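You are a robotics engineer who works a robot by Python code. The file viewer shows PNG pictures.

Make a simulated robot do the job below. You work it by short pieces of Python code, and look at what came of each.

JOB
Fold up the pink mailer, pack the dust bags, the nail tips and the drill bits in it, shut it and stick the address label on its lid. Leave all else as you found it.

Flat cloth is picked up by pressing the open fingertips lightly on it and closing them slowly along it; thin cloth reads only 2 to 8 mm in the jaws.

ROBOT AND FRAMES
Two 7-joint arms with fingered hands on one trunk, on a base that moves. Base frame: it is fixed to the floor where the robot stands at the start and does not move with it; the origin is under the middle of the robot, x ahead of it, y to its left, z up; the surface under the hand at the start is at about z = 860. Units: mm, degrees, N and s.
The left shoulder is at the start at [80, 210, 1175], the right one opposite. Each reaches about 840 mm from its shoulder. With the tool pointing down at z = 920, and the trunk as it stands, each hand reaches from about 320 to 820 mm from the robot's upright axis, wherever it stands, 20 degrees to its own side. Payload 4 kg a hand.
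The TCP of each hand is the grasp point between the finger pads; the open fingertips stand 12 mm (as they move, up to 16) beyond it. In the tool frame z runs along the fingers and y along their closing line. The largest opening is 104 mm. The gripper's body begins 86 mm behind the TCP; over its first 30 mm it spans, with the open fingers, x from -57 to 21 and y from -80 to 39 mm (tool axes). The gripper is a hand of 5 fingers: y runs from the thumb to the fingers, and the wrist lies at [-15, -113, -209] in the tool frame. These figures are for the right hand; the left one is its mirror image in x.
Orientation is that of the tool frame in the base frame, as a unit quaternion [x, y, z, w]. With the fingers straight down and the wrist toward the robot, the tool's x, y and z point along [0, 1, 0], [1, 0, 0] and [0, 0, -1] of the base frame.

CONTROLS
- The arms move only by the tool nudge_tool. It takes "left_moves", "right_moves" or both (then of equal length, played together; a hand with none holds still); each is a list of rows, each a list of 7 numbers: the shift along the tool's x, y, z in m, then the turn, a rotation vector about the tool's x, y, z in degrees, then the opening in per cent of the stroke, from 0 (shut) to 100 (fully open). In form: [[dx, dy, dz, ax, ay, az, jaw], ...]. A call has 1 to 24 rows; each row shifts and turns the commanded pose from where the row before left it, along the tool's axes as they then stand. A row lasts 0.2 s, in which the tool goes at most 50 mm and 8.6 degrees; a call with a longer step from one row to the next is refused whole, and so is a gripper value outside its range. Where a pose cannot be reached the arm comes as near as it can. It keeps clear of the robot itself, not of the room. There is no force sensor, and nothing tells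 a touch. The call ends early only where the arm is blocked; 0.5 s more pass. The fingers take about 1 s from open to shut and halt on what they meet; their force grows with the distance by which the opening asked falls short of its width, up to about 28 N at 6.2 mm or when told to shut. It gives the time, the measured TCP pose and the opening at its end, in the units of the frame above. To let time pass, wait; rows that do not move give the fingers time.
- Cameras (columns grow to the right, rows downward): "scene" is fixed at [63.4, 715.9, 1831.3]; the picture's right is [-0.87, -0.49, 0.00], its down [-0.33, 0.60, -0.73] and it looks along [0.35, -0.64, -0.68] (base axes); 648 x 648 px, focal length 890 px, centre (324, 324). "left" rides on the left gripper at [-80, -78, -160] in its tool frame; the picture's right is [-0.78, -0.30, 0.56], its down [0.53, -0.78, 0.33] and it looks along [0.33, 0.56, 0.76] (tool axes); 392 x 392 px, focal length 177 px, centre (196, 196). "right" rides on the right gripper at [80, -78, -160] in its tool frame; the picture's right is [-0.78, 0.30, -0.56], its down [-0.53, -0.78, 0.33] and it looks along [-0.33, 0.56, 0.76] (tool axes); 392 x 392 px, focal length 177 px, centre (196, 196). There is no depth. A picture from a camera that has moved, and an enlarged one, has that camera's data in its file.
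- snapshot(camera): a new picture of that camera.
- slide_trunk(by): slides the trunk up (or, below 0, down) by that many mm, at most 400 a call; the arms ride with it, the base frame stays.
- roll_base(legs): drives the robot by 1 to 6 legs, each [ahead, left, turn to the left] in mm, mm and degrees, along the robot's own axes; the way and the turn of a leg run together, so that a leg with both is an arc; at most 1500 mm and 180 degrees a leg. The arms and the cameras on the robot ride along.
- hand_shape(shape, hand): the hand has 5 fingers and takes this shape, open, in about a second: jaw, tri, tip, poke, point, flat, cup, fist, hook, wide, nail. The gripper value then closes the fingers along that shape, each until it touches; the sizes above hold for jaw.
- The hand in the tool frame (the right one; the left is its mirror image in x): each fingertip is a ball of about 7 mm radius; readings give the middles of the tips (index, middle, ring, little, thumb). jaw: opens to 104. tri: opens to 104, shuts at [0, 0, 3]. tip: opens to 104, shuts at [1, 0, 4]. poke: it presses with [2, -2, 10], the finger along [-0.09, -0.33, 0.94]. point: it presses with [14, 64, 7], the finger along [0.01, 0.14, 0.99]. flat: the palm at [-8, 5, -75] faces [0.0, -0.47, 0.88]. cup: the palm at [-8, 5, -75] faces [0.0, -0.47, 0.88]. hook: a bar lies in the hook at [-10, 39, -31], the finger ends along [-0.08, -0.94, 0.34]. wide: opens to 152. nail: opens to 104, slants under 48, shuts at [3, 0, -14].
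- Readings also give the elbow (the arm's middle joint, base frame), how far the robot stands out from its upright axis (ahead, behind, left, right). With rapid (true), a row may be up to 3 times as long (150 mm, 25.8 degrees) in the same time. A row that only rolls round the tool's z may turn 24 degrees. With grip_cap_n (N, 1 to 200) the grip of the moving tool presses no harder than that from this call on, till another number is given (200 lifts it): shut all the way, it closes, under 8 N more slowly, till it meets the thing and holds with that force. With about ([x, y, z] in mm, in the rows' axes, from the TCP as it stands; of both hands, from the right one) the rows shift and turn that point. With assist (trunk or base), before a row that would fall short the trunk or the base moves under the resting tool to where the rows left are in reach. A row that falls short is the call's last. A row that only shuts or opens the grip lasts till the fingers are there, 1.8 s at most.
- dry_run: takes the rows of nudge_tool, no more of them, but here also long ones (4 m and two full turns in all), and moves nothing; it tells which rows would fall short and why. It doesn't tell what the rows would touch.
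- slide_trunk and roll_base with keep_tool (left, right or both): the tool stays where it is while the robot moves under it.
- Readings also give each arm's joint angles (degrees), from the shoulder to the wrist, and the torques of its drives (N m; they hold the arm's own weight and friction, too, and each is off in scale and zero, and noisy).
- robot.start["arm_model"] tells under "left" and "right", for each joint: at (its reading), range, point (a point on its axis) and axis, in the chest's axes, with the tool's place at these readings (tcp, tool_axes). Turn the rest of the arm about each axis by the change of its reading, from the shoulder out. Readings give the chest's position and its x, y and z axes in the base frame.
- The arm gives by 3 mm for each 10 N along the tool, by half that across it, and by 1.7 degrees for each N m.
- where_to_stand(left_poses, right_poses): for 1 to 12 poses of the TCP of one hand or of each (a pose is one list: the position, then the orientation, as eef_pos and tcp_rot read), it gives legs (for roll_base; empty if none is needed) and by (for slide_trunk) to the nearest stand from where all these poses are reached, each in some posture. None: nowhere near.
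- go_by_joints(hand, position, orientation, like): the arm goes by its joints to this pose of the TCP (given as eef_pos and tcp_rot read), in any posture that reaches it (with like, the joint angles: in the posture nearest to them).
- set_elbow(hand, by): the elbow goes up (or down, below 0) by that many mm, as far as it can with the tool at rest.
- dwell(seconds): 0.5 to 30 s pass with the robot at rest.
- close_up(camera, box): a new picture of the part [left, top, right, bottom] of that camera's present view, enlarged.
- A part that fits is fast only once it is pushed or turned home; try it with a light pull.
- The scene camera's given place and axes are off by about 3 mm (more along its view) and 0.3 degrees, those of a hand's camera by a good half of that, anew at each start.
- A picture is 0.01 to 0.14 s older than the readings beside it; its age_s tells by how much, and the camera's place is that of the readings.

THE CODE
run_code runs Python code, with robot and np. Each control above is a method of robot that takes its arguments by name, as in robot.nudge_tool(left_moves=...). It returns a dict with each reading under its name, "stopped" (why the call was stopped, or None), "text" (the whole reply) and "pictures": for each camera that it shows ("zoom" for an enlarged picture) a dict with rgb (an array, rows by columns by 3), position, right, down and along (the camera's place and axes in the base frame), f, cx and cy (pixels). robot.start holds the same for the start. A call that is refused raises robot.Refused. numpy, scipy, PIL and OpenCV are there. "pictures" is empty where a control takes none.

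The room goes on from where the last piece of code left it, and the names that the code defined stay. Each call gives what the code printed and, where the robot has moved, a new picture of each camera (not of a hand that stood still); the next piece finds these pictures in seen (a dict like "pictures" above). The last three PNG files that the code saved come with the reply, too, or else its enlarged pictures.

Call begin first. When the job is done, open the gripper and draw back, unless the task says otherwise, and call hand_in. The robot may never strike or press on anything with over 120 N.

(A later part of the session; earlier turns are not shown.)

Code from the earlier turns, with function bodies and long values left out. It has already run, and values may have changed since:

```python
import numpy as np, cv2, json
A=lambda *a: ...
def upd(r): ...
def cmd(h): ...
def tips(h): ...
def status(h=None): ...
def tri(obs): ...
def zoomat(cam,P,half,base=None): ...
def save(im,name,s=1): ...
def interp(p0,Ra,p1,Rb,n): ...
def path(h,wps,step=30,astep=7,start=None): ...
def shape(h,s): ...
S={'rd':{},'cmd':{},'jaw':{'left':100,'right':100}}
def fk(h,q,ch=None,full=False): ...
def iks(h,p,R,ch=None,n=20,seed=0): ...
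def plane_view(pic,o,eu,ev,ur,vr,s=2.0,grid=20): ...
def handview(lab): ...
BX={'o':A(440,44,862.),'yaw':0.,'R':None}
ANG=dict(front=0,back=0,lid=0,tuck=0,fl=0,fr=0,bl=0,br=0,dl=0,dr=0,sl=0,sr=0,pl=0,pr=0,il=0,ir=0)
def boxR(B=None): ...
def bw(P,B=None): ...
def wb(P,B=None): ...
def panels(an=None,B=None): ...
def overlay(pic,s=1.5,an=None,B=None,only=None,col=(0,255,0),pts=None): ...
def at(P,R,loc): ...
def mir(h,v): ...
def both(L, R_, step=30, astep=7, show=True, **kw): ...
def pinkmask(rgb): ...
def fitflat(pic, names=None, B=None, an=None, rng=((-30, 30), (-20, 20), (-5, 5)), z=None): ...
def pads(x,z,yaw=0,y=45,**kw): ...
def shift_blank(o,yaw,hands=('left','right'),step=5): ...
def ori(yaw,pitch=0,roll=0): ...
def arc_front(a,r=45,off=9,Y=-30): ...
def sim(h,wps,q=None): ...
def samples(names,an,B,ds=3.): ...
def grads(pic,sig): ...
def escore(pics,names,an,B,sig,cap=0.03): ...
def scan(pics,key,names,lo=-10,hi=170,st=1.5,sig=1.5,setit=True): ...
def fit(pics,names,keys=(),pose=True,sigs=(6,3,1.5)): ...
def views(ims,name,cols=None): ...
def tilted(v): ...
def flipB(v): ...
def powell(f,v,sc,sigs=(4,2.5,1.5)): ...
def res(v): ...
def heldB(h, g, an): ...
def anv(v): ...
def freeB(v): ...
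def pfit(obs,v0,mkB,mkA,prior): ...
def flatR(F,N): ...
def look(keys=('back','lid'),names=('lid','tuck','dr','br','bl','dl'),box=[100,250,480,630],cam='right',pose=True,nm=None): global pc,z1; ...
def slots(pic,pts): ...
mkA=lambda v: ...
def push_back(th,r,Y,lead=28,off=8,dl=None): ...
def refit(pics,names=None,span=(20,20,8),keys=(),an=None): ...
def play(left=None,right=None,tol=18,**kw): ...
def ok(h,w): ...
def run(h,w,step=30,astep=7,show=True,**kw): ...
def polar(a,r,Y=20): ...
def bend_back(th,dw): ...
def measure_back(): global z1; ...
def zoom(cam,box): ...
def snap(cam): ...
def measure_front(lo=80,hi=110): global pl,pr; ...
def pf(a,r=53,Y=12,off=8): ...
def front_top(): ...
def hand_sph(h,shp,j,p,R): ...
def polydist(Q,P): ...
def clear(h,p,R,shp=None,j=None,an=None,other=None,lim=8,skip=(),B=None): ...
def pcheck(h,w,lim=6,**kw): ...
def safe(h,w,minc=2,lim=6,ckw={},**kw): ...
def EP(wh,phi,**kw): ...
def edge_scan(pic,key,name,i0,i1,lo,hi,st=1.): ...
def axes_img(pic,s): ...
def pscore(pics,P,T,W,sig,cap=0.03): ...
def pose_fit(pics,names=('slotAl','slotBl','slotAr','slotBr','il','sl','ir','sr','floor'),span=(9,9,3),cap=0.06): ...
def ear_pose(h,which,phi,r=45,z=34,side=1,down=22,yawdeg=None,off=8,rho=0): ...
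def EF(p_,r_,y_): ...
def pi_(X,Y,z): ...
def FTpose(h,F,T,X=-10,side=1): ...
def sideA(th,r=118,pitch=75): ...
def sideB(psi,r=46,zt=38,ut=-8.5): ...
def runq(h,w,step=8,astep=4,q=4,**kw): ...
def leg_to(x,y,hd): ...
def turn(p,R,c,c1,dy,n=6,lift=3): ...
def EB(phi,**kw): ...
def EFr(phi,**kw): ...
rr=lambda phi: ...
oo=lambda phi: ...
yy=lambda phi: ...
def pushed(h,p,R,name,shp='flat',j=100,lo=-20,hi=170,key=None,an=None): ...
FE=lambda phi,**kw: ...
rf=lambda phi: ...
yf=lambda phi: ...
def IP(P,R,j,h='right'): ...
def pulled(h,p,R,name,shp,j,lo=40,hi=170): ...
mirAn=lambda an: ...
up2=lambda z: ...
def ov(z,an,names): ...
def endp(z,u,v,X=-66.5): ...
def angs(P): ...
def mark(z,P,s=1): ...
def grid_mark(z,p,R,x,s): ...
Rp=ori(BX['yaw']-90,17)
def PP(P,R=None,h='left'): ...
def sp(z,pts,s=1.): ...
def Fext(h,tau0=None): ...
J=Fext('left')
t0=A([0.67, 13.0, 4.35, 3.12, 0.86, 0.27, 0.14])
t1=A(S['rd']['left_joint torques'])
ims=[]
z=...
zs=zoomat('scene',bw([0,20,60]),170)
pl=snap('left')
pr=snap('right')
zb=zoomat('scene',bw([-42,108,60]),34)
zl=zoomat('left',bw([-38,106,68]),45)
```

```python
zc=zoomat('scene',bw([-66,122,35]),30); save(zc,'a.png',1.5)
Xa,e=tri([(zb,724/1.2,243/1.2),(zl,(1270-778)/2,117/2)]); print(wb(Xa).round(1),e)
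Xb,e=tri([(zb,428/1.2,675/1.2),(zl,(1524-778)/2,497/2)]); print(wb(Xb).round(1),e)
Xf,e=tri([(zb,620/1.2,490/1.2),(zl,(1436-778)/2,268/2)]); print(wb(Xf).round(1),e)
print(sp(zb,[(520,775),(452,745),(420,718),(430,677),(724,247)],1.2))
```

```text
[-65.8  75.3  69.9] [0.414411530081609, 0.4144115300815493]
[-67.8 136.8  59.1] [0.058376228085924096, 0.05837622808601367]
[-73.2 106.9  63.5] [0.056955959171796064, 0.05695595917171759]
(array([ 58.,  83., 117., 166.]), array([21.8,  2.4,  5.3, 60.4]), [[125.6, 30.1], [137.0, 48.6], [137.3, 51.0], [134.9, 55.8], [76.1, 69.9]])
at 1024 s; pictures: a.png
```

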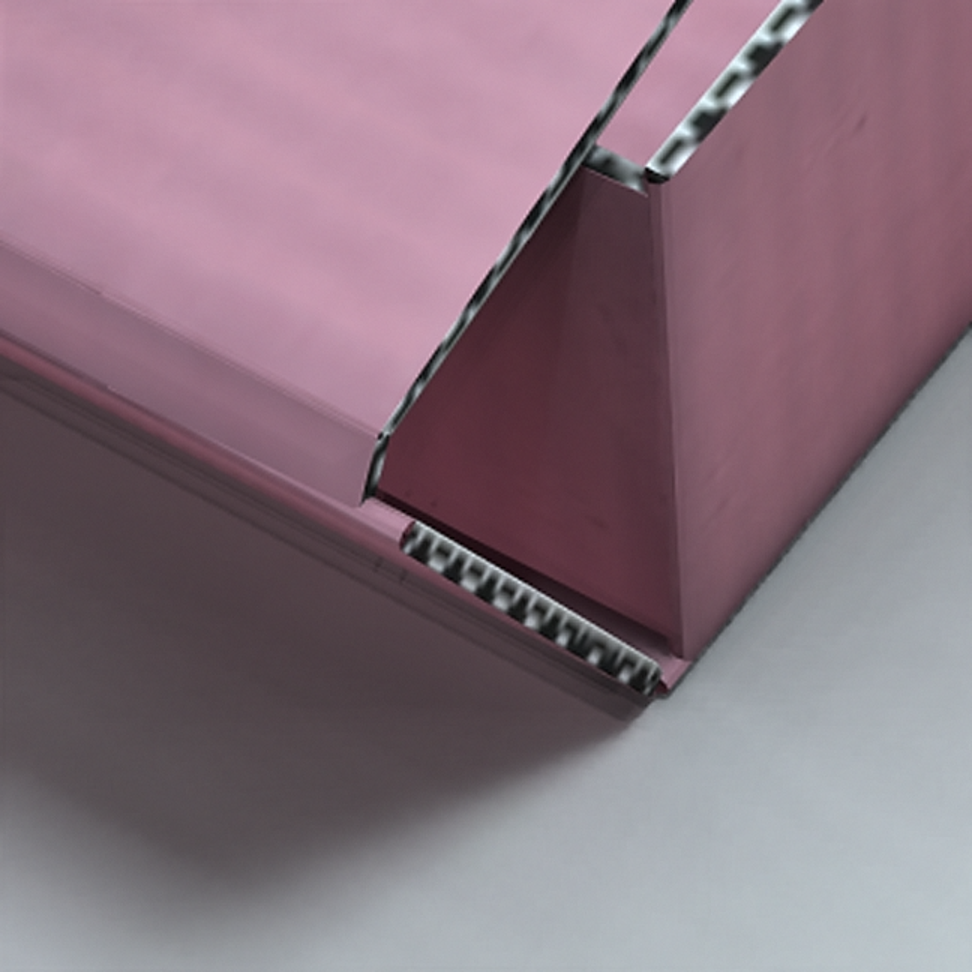

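```python
Rp=ori(BX['yaw']-90,17)
BC=lambda Y,z,X=-20: (PP([X,Y+1.5,z-7.5]),Rp)
arc=[BC(109.9+68*np.cos(np.radians(a)),68*np.sin(np.radians(a))) for a in (52,60,68,76,82,88)]
run('left',[BC(130,88),BC(154,78),BC(156,56)],step=10)
run('left',arc,step=4)
ims=[]
z=zoomat('scene',bw([-45,110,62]),30); ims.append(z['rgb'])
run('left',[BC(107.5,68.5)],step=2)
z=zoomat('scene',bw([-45,110,62]),30); ims.append(z['rgb'])
views(ims,'a.png'); zl=zoomat('left',bw([-38,106,68]),45); save(zl,'b.png',2)
```

```text
left pos [532.4 173.8 921.7] err [ 3.1 -3.2  1.1] aerr [-0.2  0.  -0. ] open 0.0 poke q [35.9, 71.0, -58.0, 55.6, 109.1, -92.5, -75.6] elb [270.7, 407.8, 1010.2]
left pos [528.9 132.4 933.8] err [ 1.9 -0.9  1.2] aerr [-0.   0.   0.1] open 0.0 poke q [32.8, 70.8, -57.2, 59.7, 107.8, -89.4, -69.8] elb [279.7, 396.9, 1010.2]
left pos [529.3 125.2 935.1] err [ 2.5 -3.3  2. ] aerr [-0.  0. -0.] open 0.0 poke q [32.2, 70.8, -57.2, 59.9, 107.6, -88.9, -69.3] elb [280.8, 391.4, 1009.3]
at 1031 s; pictures: scene, left, a.png, b.png
```

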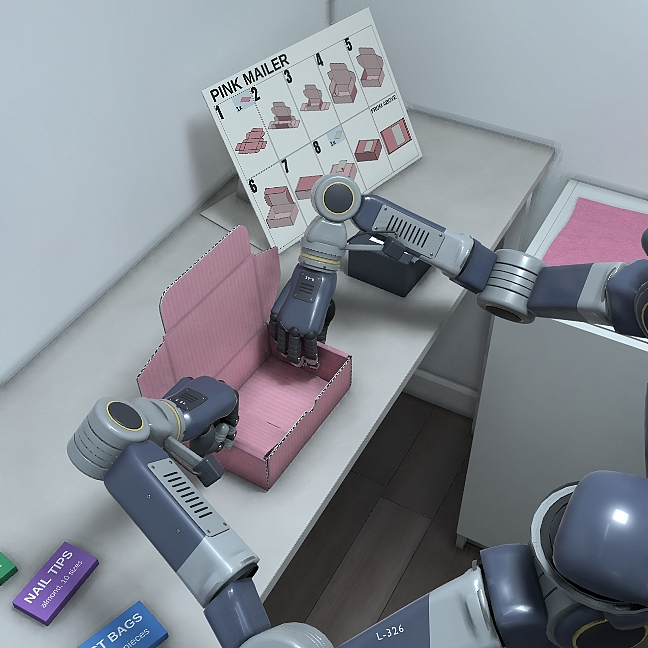

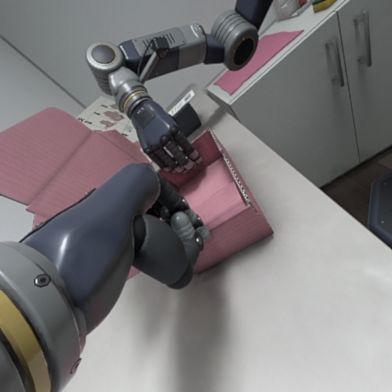

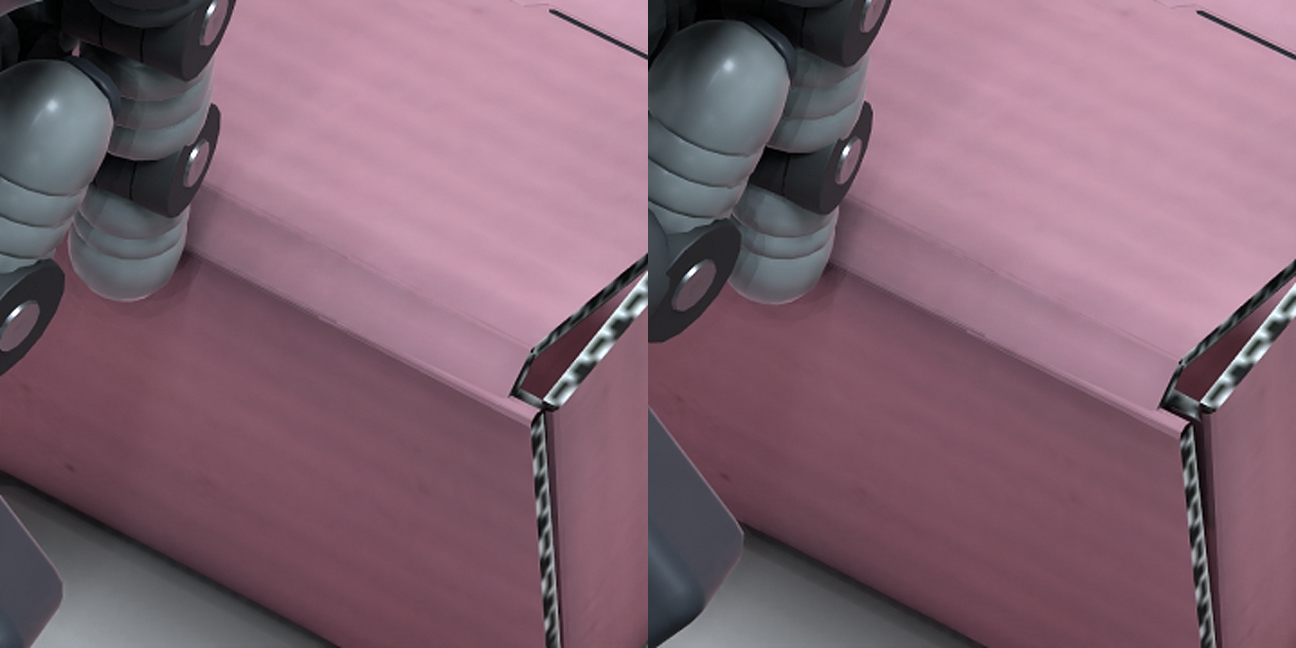

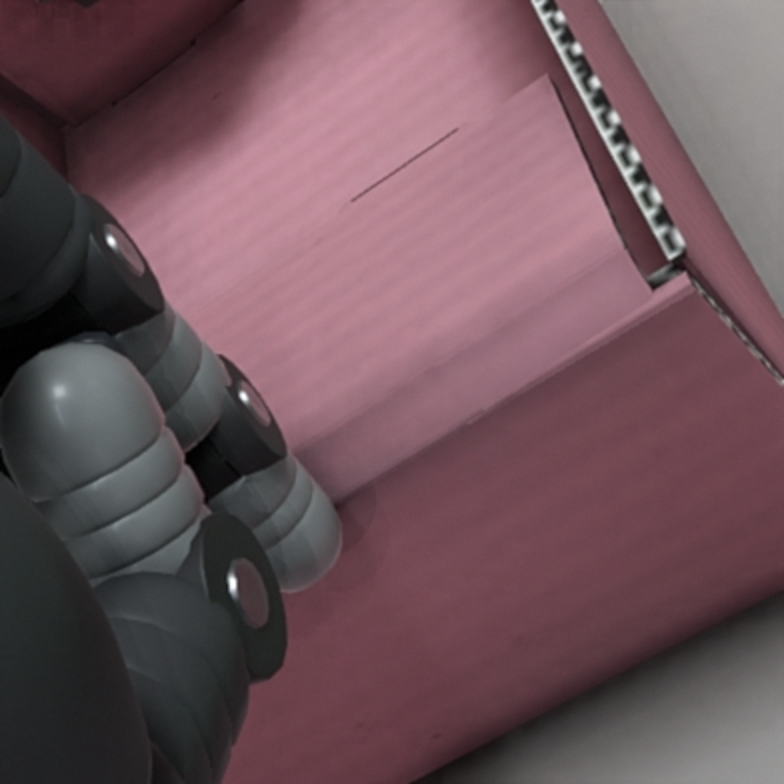

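```python
run('left',[BC(125,64),BC(150,56),BC(165,62),BC(175,130)],step=8)
shape('left','jaw')
zs=zoomat('scene',bw([0,20,60]),170); pl=snap('left'); pr=snap('right')
ANG.update(sl=60,pl=59,il=50)
refit([zs,pl,pr],['floor','front','back','lid','tuck','dr','dl','sr'],span=(4,4,2))
s0=FTpose('left',A(10,92),A(-50,40))
safe('left',[(s0[0]+A(0,20,40),s0[1],s0[2]),s0],minc=1)
w=[FTpose('left',A(30,88),A(-28,40)),FTpose('left',A(50,74),A(-9,42)),FTpose('left',A(51,58),A(-8,41)),FTpose('left',A(44,42),A(-8,40))]
ok('left',[(a,b) for a,b,c in w]); runq('left',w,step=6,astep=4,grip_cap_n=200)
ANG.update(sl=90,pl=68,il=68)
pl=snap('left'); pr=snap('right'); zs=zoomat('scene',bw([-30,100,40]),60)
views([overlay(pl,2),overlay(pr,2)],'a.png'); save(overlay(zs,1.3),'b.png'); print(wb(tips('left')).round(0))
```

```text
left pos [531.5 195.  996.9] err [ 1.2 -1.   2.3] aerr [-0.  0. -0.] open 0.0 poke q [36.2, 78.8, -53.5, 53.5, 112.3, -98.8, -71.0] elb [279.9, 416.1, 1050.1]
fit [535.3  21.6 862. ] -3.1 {} 0.47
left pos [535.3 151.7 931.6] err [ 3.  -1.1  1. ] aerr [ 0.1 -0.1  0.1] open 67.7 jaw q [33.6, 62.6, -49.4, 47.2, 120.9, -94.2, -84.6] elb [263.7, 386.7, 968.8]
left pos [531.4 111.9 907.4] err [ 1.2 -0.8  0.9] aerr [ 0.3 -0.1  0.2] open 34.0 jaw q [27.9, 75.2, -65.3, 61.8, 99.7, -85.9, -62.8] elb [300.8, 383.4, 1032.4]
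[[-15.  68.  43.]
 [  2.  67.  43.]
 [ 18.  69.  46.]
 [ 34.  67.  58.]
 [-10. 111.  43.]]
at 1042 s; pictures: scene, left, a.png, b.png
```

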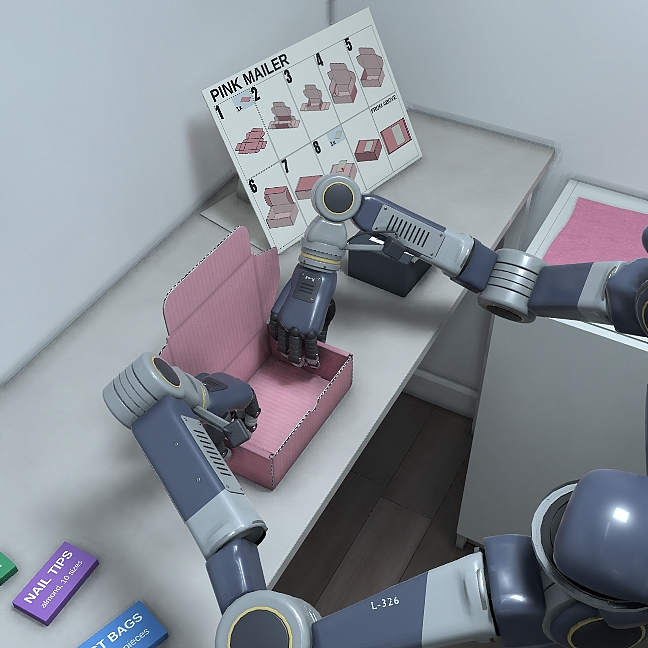

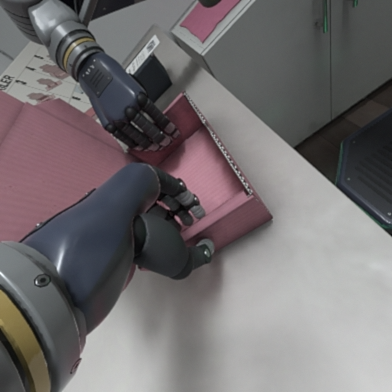

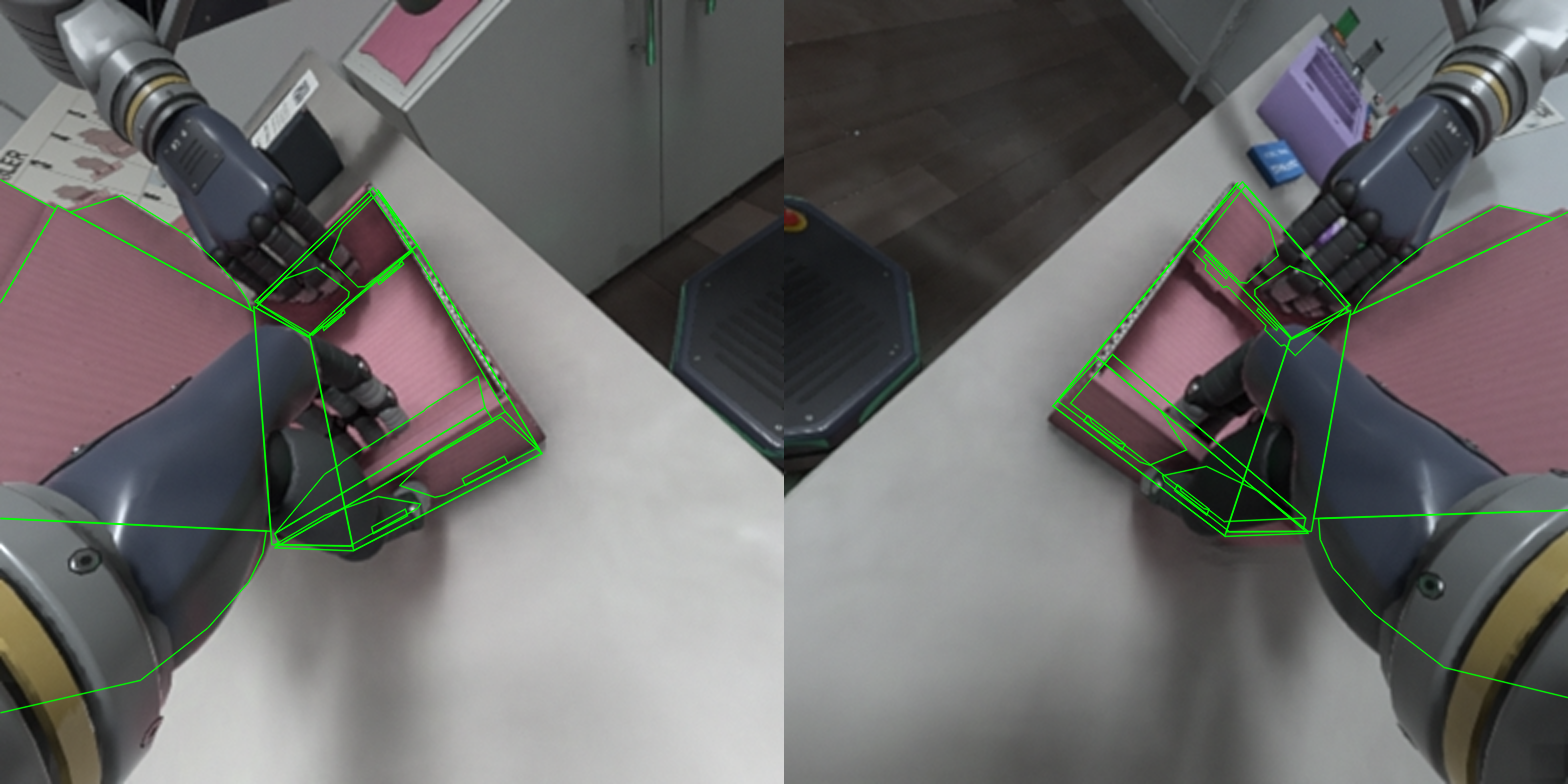

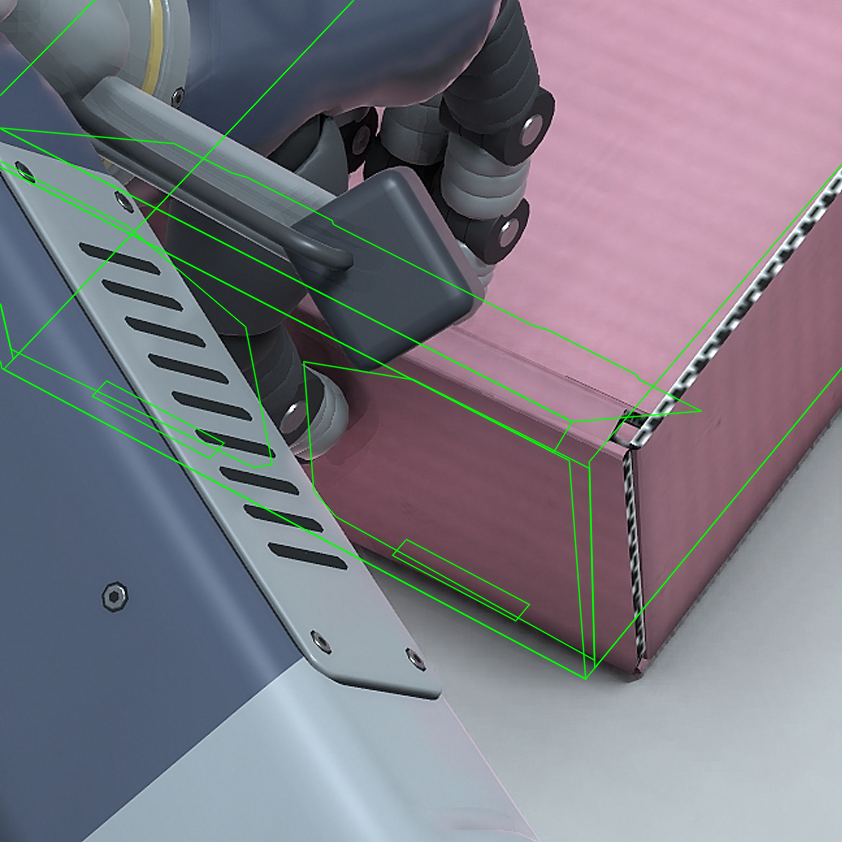

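```python
nmC=['floor','front','back','lid','tuck','dr','dl','sr','sl']
def look(span=(6,6,3),names=None):
    global zs,pl,pr
    zs=zoomat('scene',bw([0,0,60]),170); pl=snap('left'); pr=snap('right')
    refit([zs,pl,pr],names or nmC,span=span)
look()
w=[FTpose('left',A(41,30),A(-8,35)),FTpose('left',A(37,20),A(-8,29))]
pcheck('left',w,skip=('il','sl','pl'))
ok('left',[(a,b) for a,b,c in w]); runq('left',w,step=4,astep=4,grip_cap_n=200)
ANG.update(sl=90,pl=77,il=77)
look((3,3,2))
z=zoomat('right',bw([-10,90,10]),40)
views([overlay(pl,2),overlay(z,2,only=['il','slotAl','slotBl'])],'a.png'); print(wb(tips('left')).round(0))
```

```text
fit [531.2  21.  862. ] -0.5 {} 0.44
pcheck left fl:th2-1@2
left pos [524.2 112.8 893.9] err [ 2.2 -1.6  4. ] aerr [0.1 0.  0.1] open 32.9 jaw q [25.0, 78.3, -71.0, 65.4, 91.6, -86.3, -52.9] elb [308.7, 372.8, 1054.7]
fit [530.8  21.6 862. ] -0.5 {} 0.43
[[-14.  71.  25.]
 [  4.  71.  24.]
 [ 20.  73.  29.]
 [ 36.  69.  40.]
 [ -7. 114.  34.]]
at 1044 s; pictures: scene, left, a.png
```

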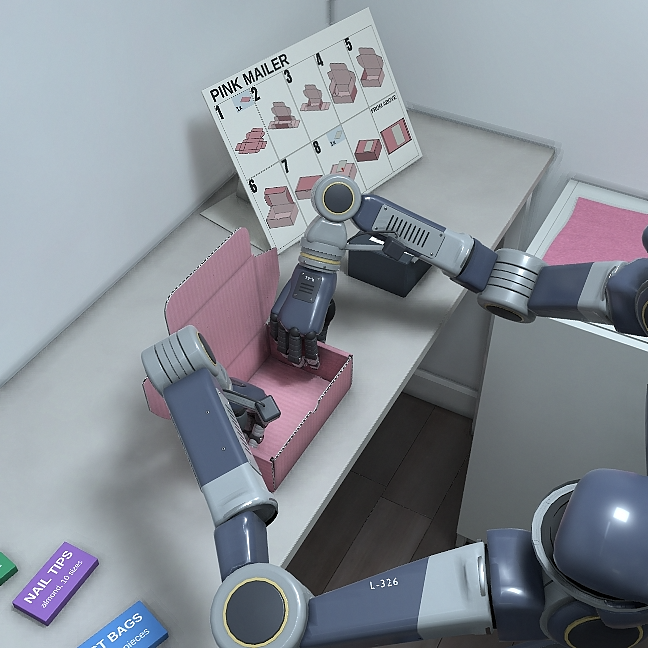

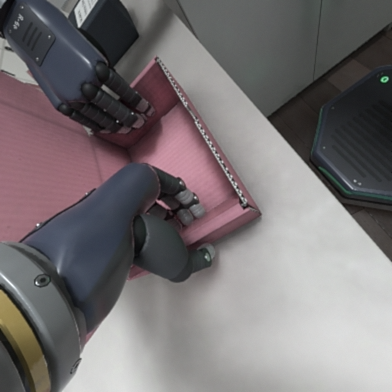

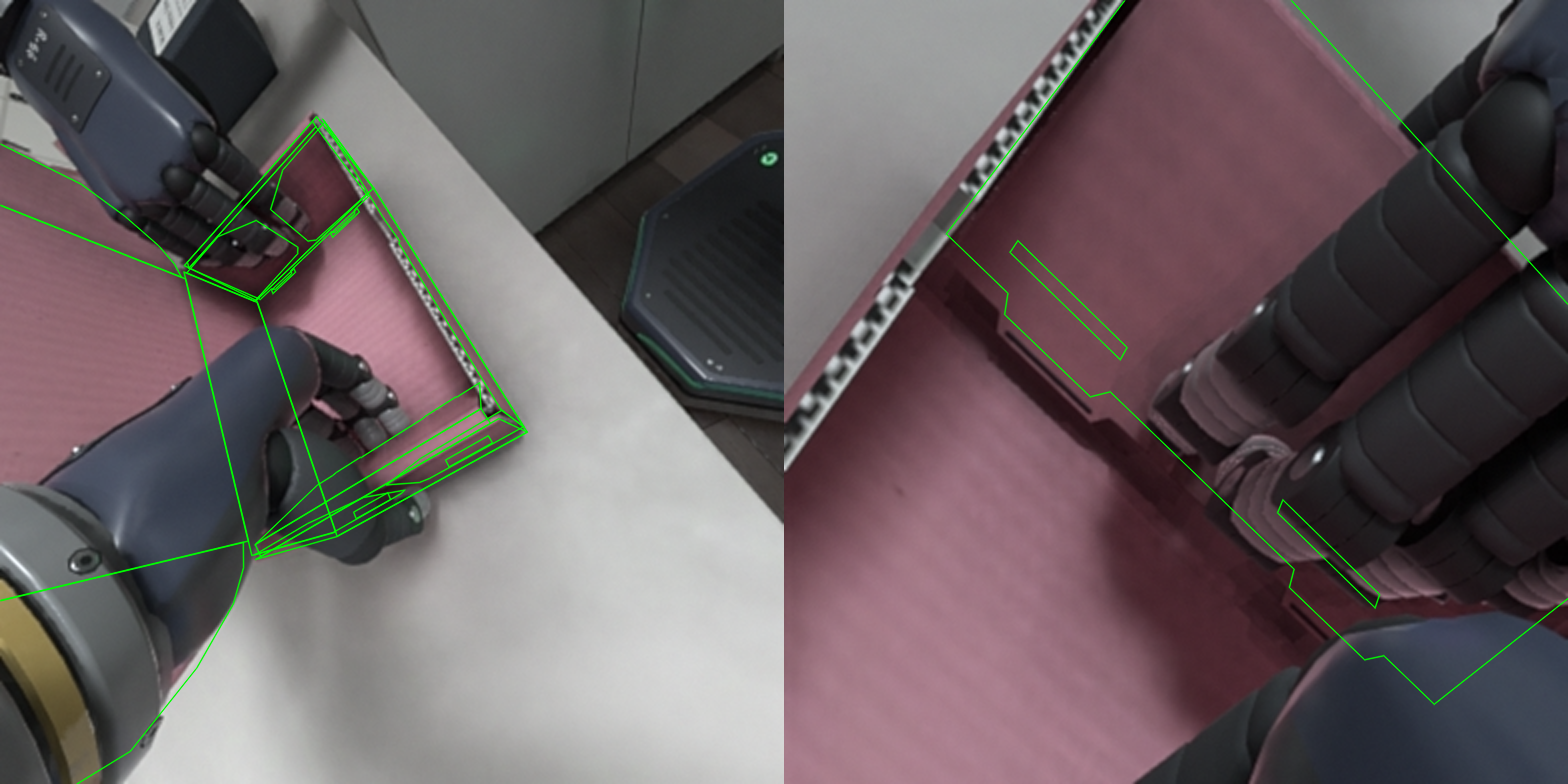

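```python
p0,R0_=cmd('left')
p1,R1,_=FTpose('left',A(14,19),A(-9.5,22))
P=interp(p0,R0_,p1,R1,2)
play(left=[(P[0][0],P[0][1],8.),(p1,R1,0.),(p1,R1,0.),(p1,R1,0.)],grip_cap_n=200); status('left'); print(wb(tips('left')).round(0))
z=zoomat('right',bw([-10,100,8]),30); z2=zoomat('left',bw([-55,108,50]),40)
views([up2(z),up2(z2)],'a.png')
```

```text
left pos [526.  125.4 888.5] err [ 4.3 -2.1  2.5] aerr [-0.2 -0.1 -0.1] open 14.5 jaw q [28.3, 75.9, -69.2, 65.9, 93.3, -85.9, -56.7] elb [297.8, 382.7, 1043.9]
[[-12.  84.  20.]
 [  5.  84.  20.]
 [ 22.  85.  23.]
 [ 36.  86.  37.]
 [ -6. 113.  25.]]
at 1045 s; pictures: scene, left, a.png
```

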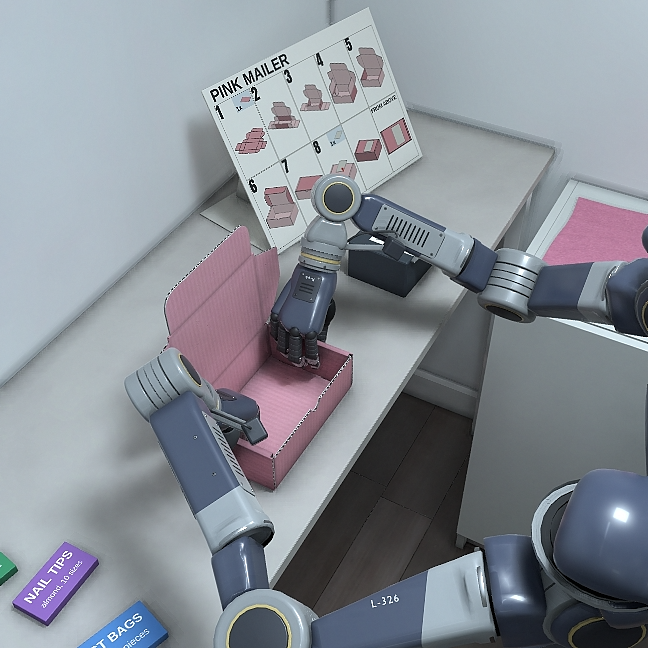

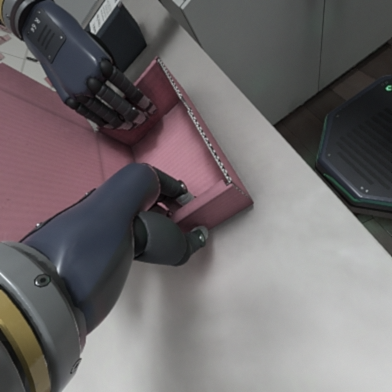

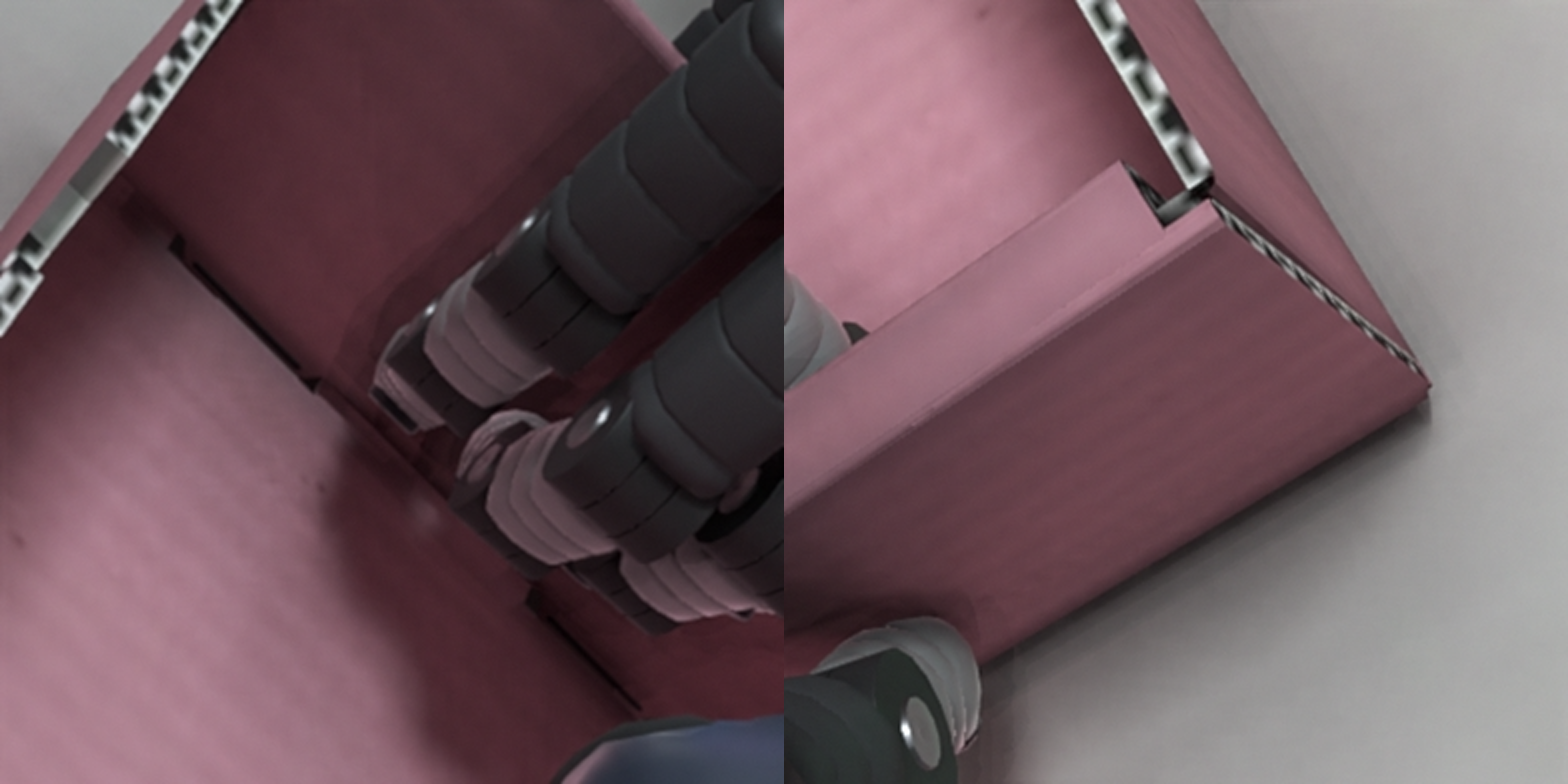

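```python
p,R=cmd('left'); d=boxR()@A(0,3,-7)
play(left=[(p+d*.6,R,0.),(p+d,R,0.),(p+d,R,0.)]); status('left'); print(wb(tips('left')).round(0))
z=zoomat('right',bw([-10,100,8]),30); z2=zoomat('scene',bw([-60,108,55]),26)
views([up2(z),cv2.resize(z2['rgb'],None,fx=1.2,fy=1.2,interpolation=cv2.INTER_CUBIC)],'a.png')
```

```text
left pos [522.6 127.8 885.2] err [ 0.9 -2.7  6.2] aerr [-0.6 -0.3 -0.2] open 13.7 jaw q [28.8, 75.2, -69.2, 66.0, 93.1, -85.6, -57.5] elb [296.8, 385.3, 1039.1]
[[-15.  91.  19.]
 [  1.  91.  18.]
 [ 17.  90.  21.]
 [ 32.  90.  35.]
 [-10. 109.  23.]]
at 1046 s; pictures: scene, a.png
```

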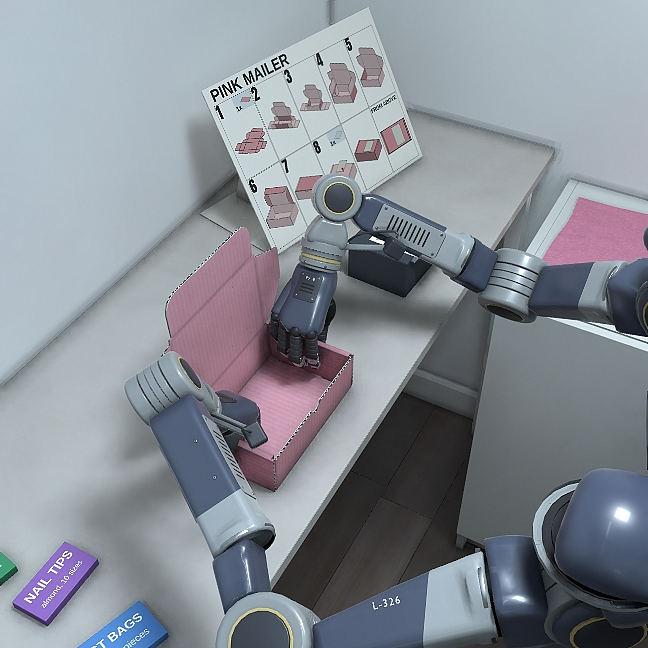

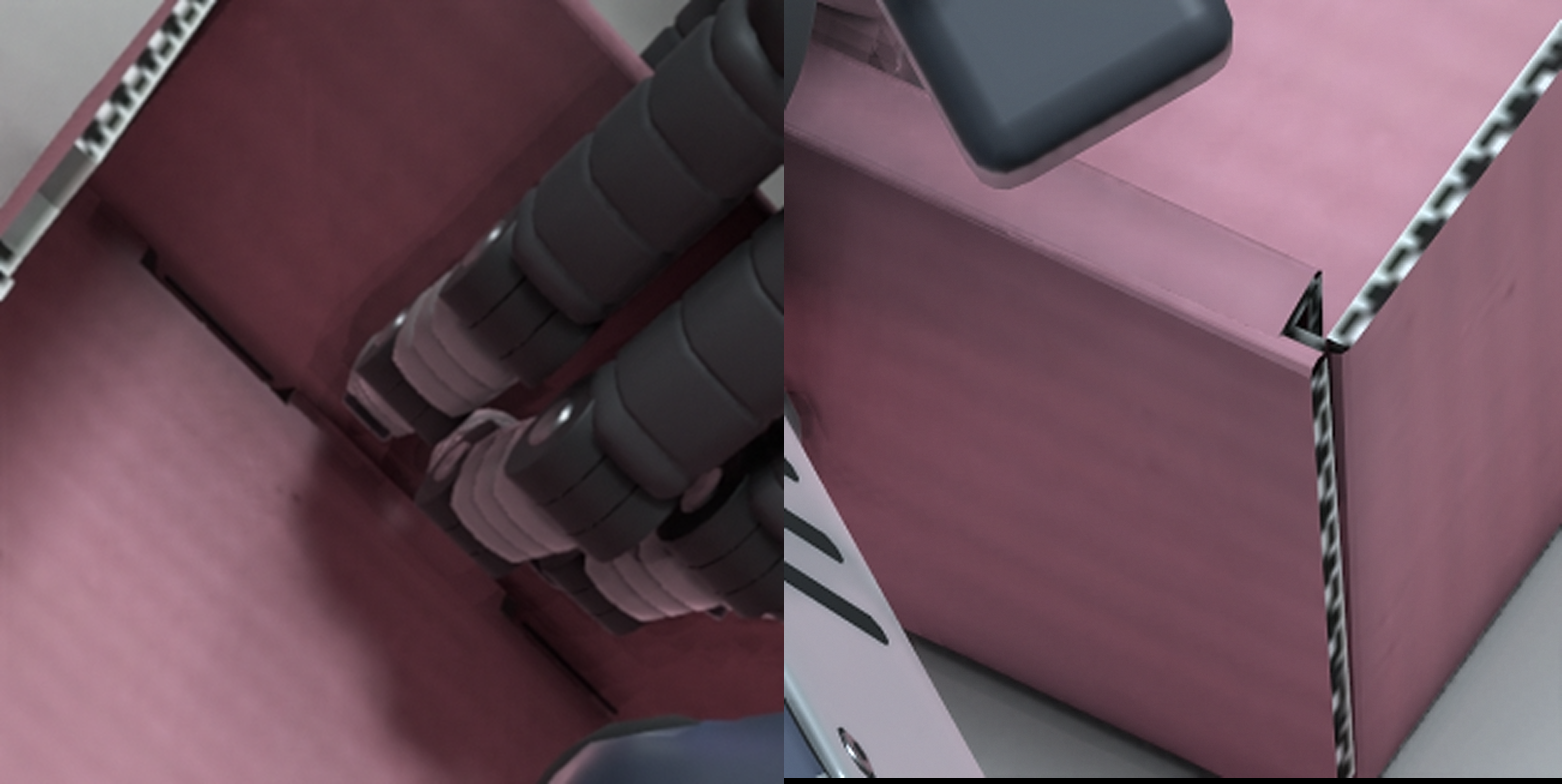

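```python
print(sp(z2,[(1345-784,775),(1320-784,368),(1286-784,333),(1319-784,274),(1319-784,330)],1.2))
zR=zoomat('scene',bw([-60,-104,55]),26); z3=zoomat('scene',bw([-66,106,62]),9); z4=zoomat('scene',bw([-66,-106,62]),9)
views([zR['rgb'],z3['rgb'],z4['rgb']],'a.png')
```

```text
(array([ 90., 130., 160., -86.]), array([57.9,  1.6,  5.9,  7.1]), [[102.2, 1.8], [102.2, 59.7], [101.2, 60.9], [95.7, 62.9], [96.2, 55.8]])
at 1046 s; pictures: a.png
```

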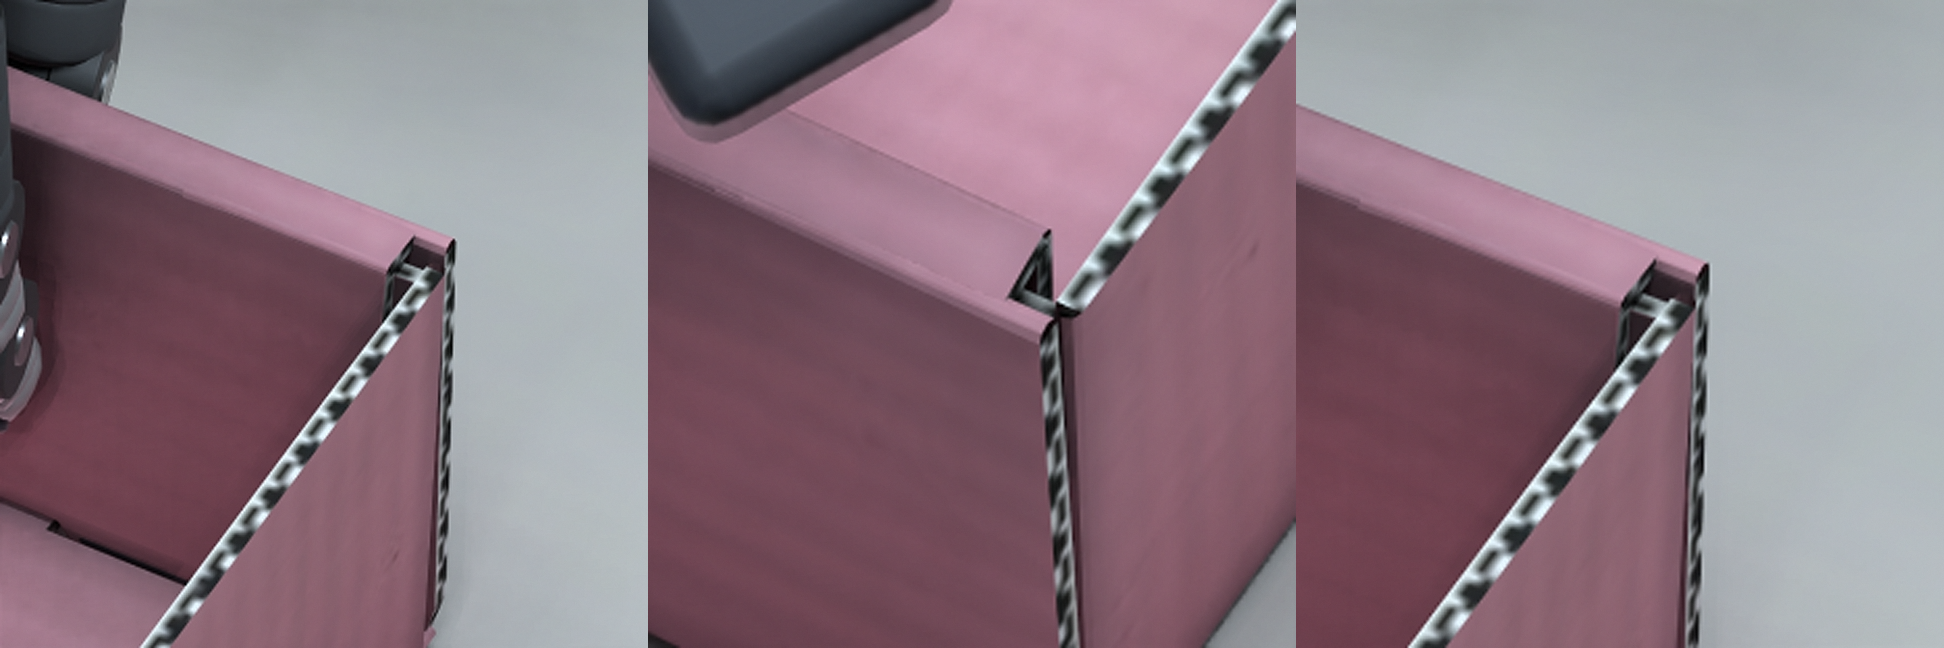

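```python
p,R=cmd('left'); d=boxR()@A(0,-2,9)
play(left=[(p+d*.6,R,0.),(p+d,R,0.)],grip_cap_n=5); status('left'); print(wb(tips('left')).round(0))
z=zoomat('right',bw([-10,100,8]),30); z2=zoomat('scene',bw([-60,108,45]),30)
views([up2(z),cv2.resize(z2['rgb'],None,fx=1.2,fy=1.2,interpolation=cv2.INTER_CUBIC)],'a.png')
```

```text
left pos [523.5 127.7 888.8] err [ 1.8 -0.8  0.8] aerr [-0.3  0.   0. ] open 13.0 jaw q [28.7, 76.8, -70.3, 65.8, 94.6, -85.5, -56.7] elb [298.3, 385.8, 1042.9]
[[-14.  91.  22.]
 [  3.  89.  22.]
 [ 18.  90.  24.]
 [ 34.  89.  39.]
 [ -8. 111.  25.]]
at 1047 s; pictures: scene, left, a.png
```

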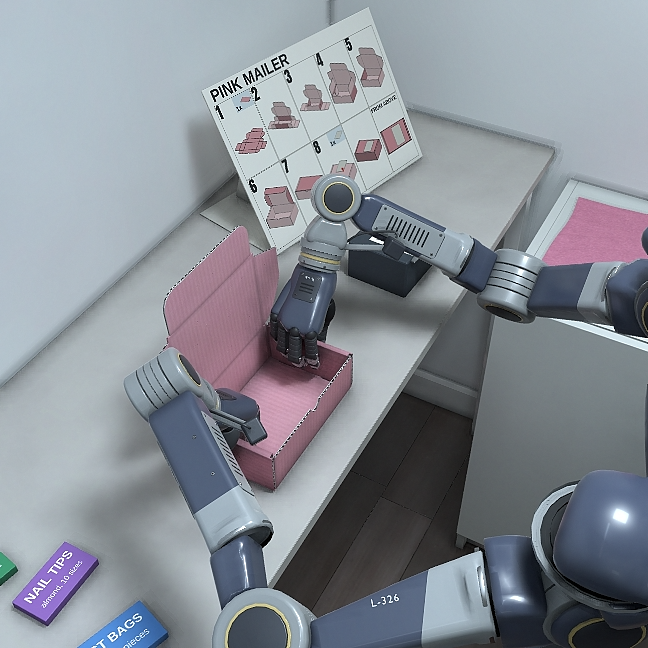

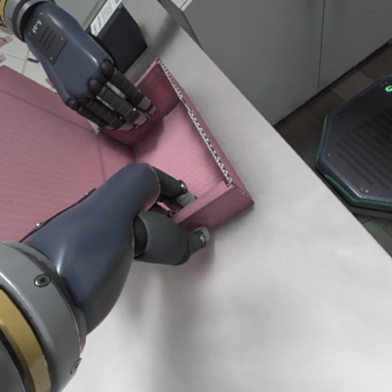

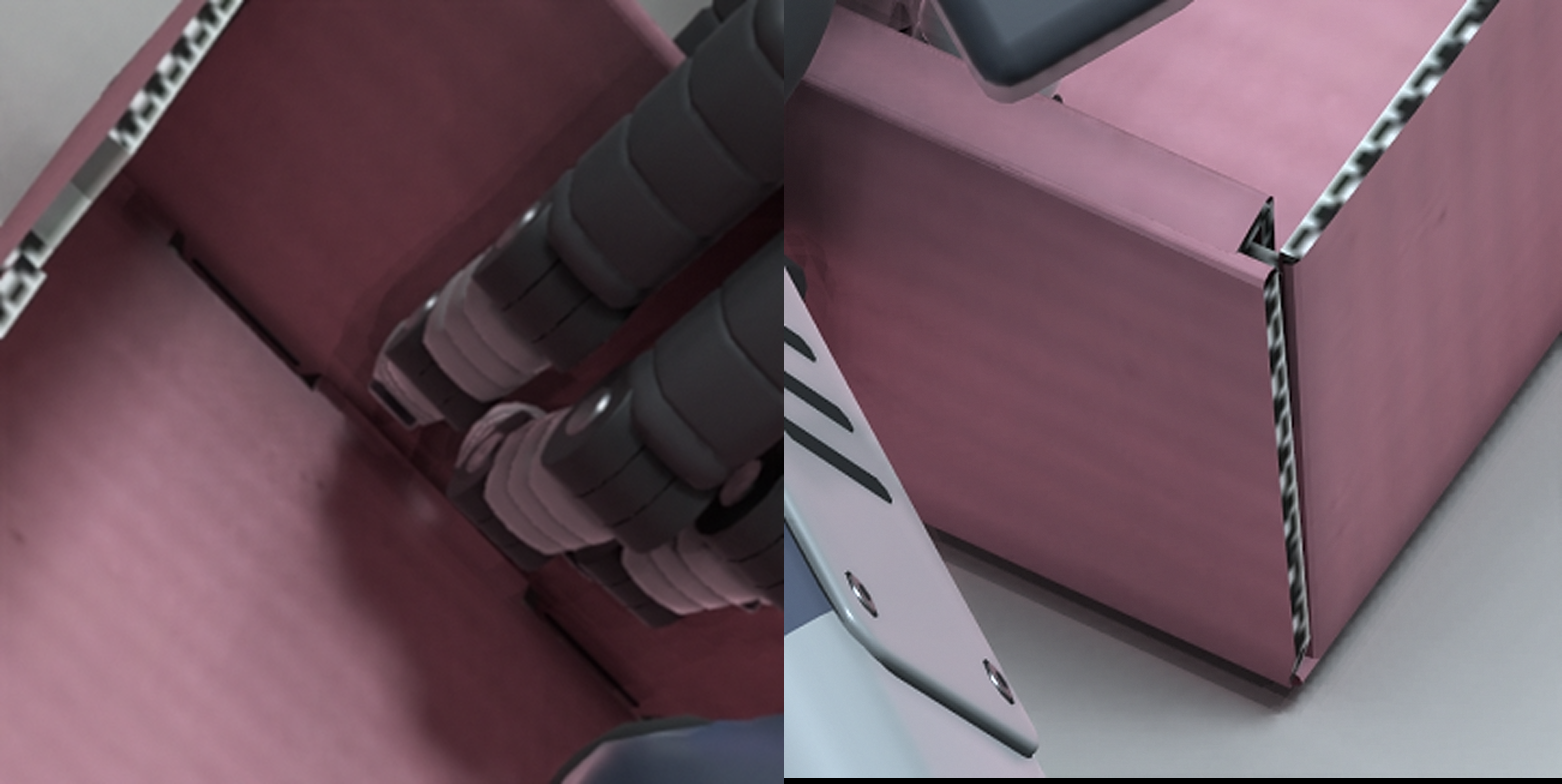

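```python
p,R=cmd('left')
play(left=[(p,R,12.)]*3); status('left'); print(wb(tips('left')).round(0))
z=zoomat('right',bw([-10,100,8]),30); z2=zoomat('scene',bw([-60,108,45]),30)
views([up2(z),cv2.resize(z2['rgb'],None,fx=1.2,fy=1.2,interpolation=cv2.INTER_CUBIC)],'a.png')
```

```text
left pos [523.6 127.5 888.9] err [ 1.9 -1.   0.9] aerr [-0.3  0.   0. ] open 12.3 jaw q [28.7, 76.8, -70.3, 65.9, 94.6, -85.4, -56.7] elb [298.3, 385.8, 1042.9]
[[-14.  90.  21.]
 [  2.  88.  22.]
 [ 18.  90.  24.]
 [ 34.  89.  38.]
 [ -8. 114.  26.]]
at 1048 s; pictures: scene, a.png
```

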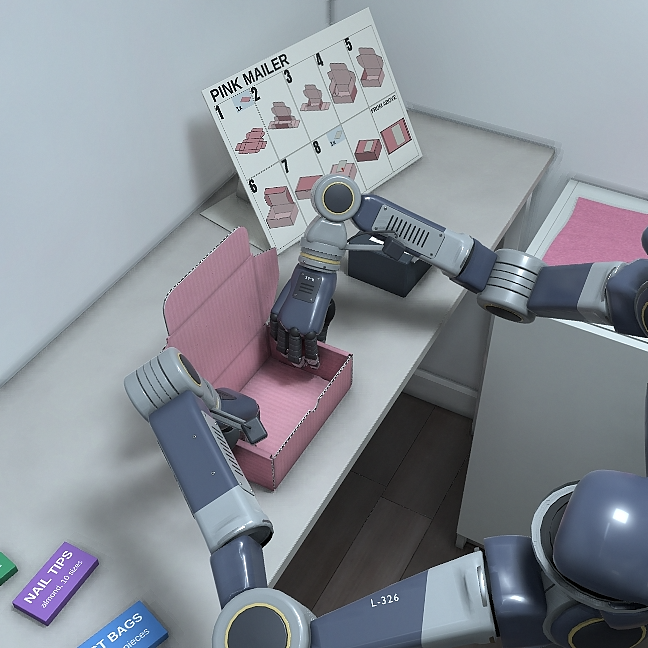

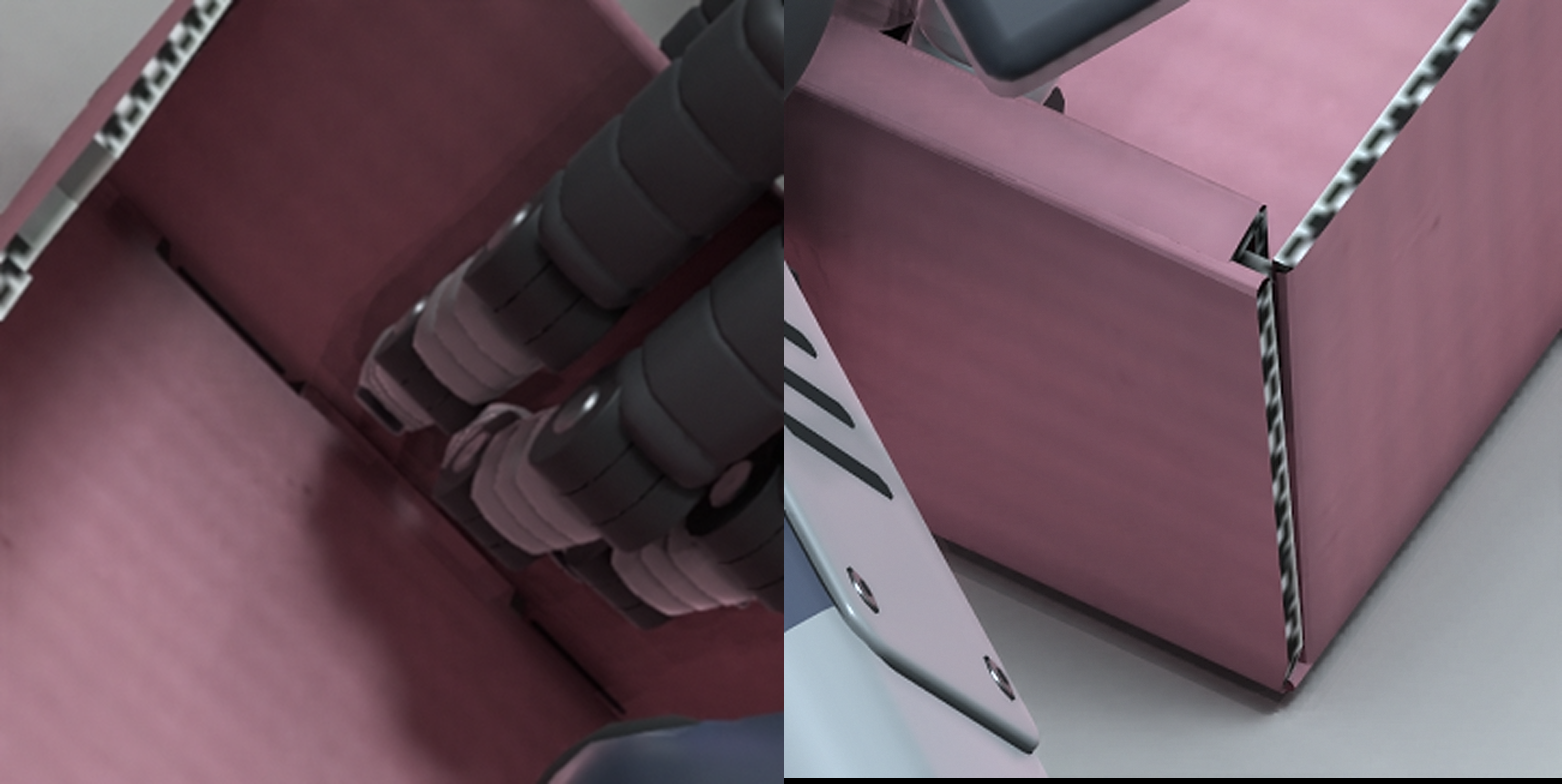

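```python
p,R=cmd('left')
play(left=[(p,R,17.)]*2+[(p,R,22.)]*2+[(p,R,28.)]*2); status('left'); print(wb(tips('left')).round(0))
z=zoomat('right',bw([-10,100,8]),30); z2=zoomat('scene',bw([-60,108,45]),30)
views([up2(z),cv2.resize(z2['rgb'],None,fx=1.2,fy=1.2,interpolation=cv2.INTER_CUBIC)],'a.png')
```

```text
left pos [523.6 127.6 888.9] err [ 1.9 -0.9  0.9] aerr [-0.3  0.   0. ] open 28.0 jaw q [28.7, 76.8, -70.3, 65.9, 94.5, -85.4, -56.7] elb [298.3, 385.8, 1042.9]
[[-14.  85.  20.]
 [  3.  85.  20.]
 [ 18.  85.  24.]
 [ 34.  81.  37.]
 [ -8. 127.  27.]]
at 1050 s; pictures: scene, left, a.png
```

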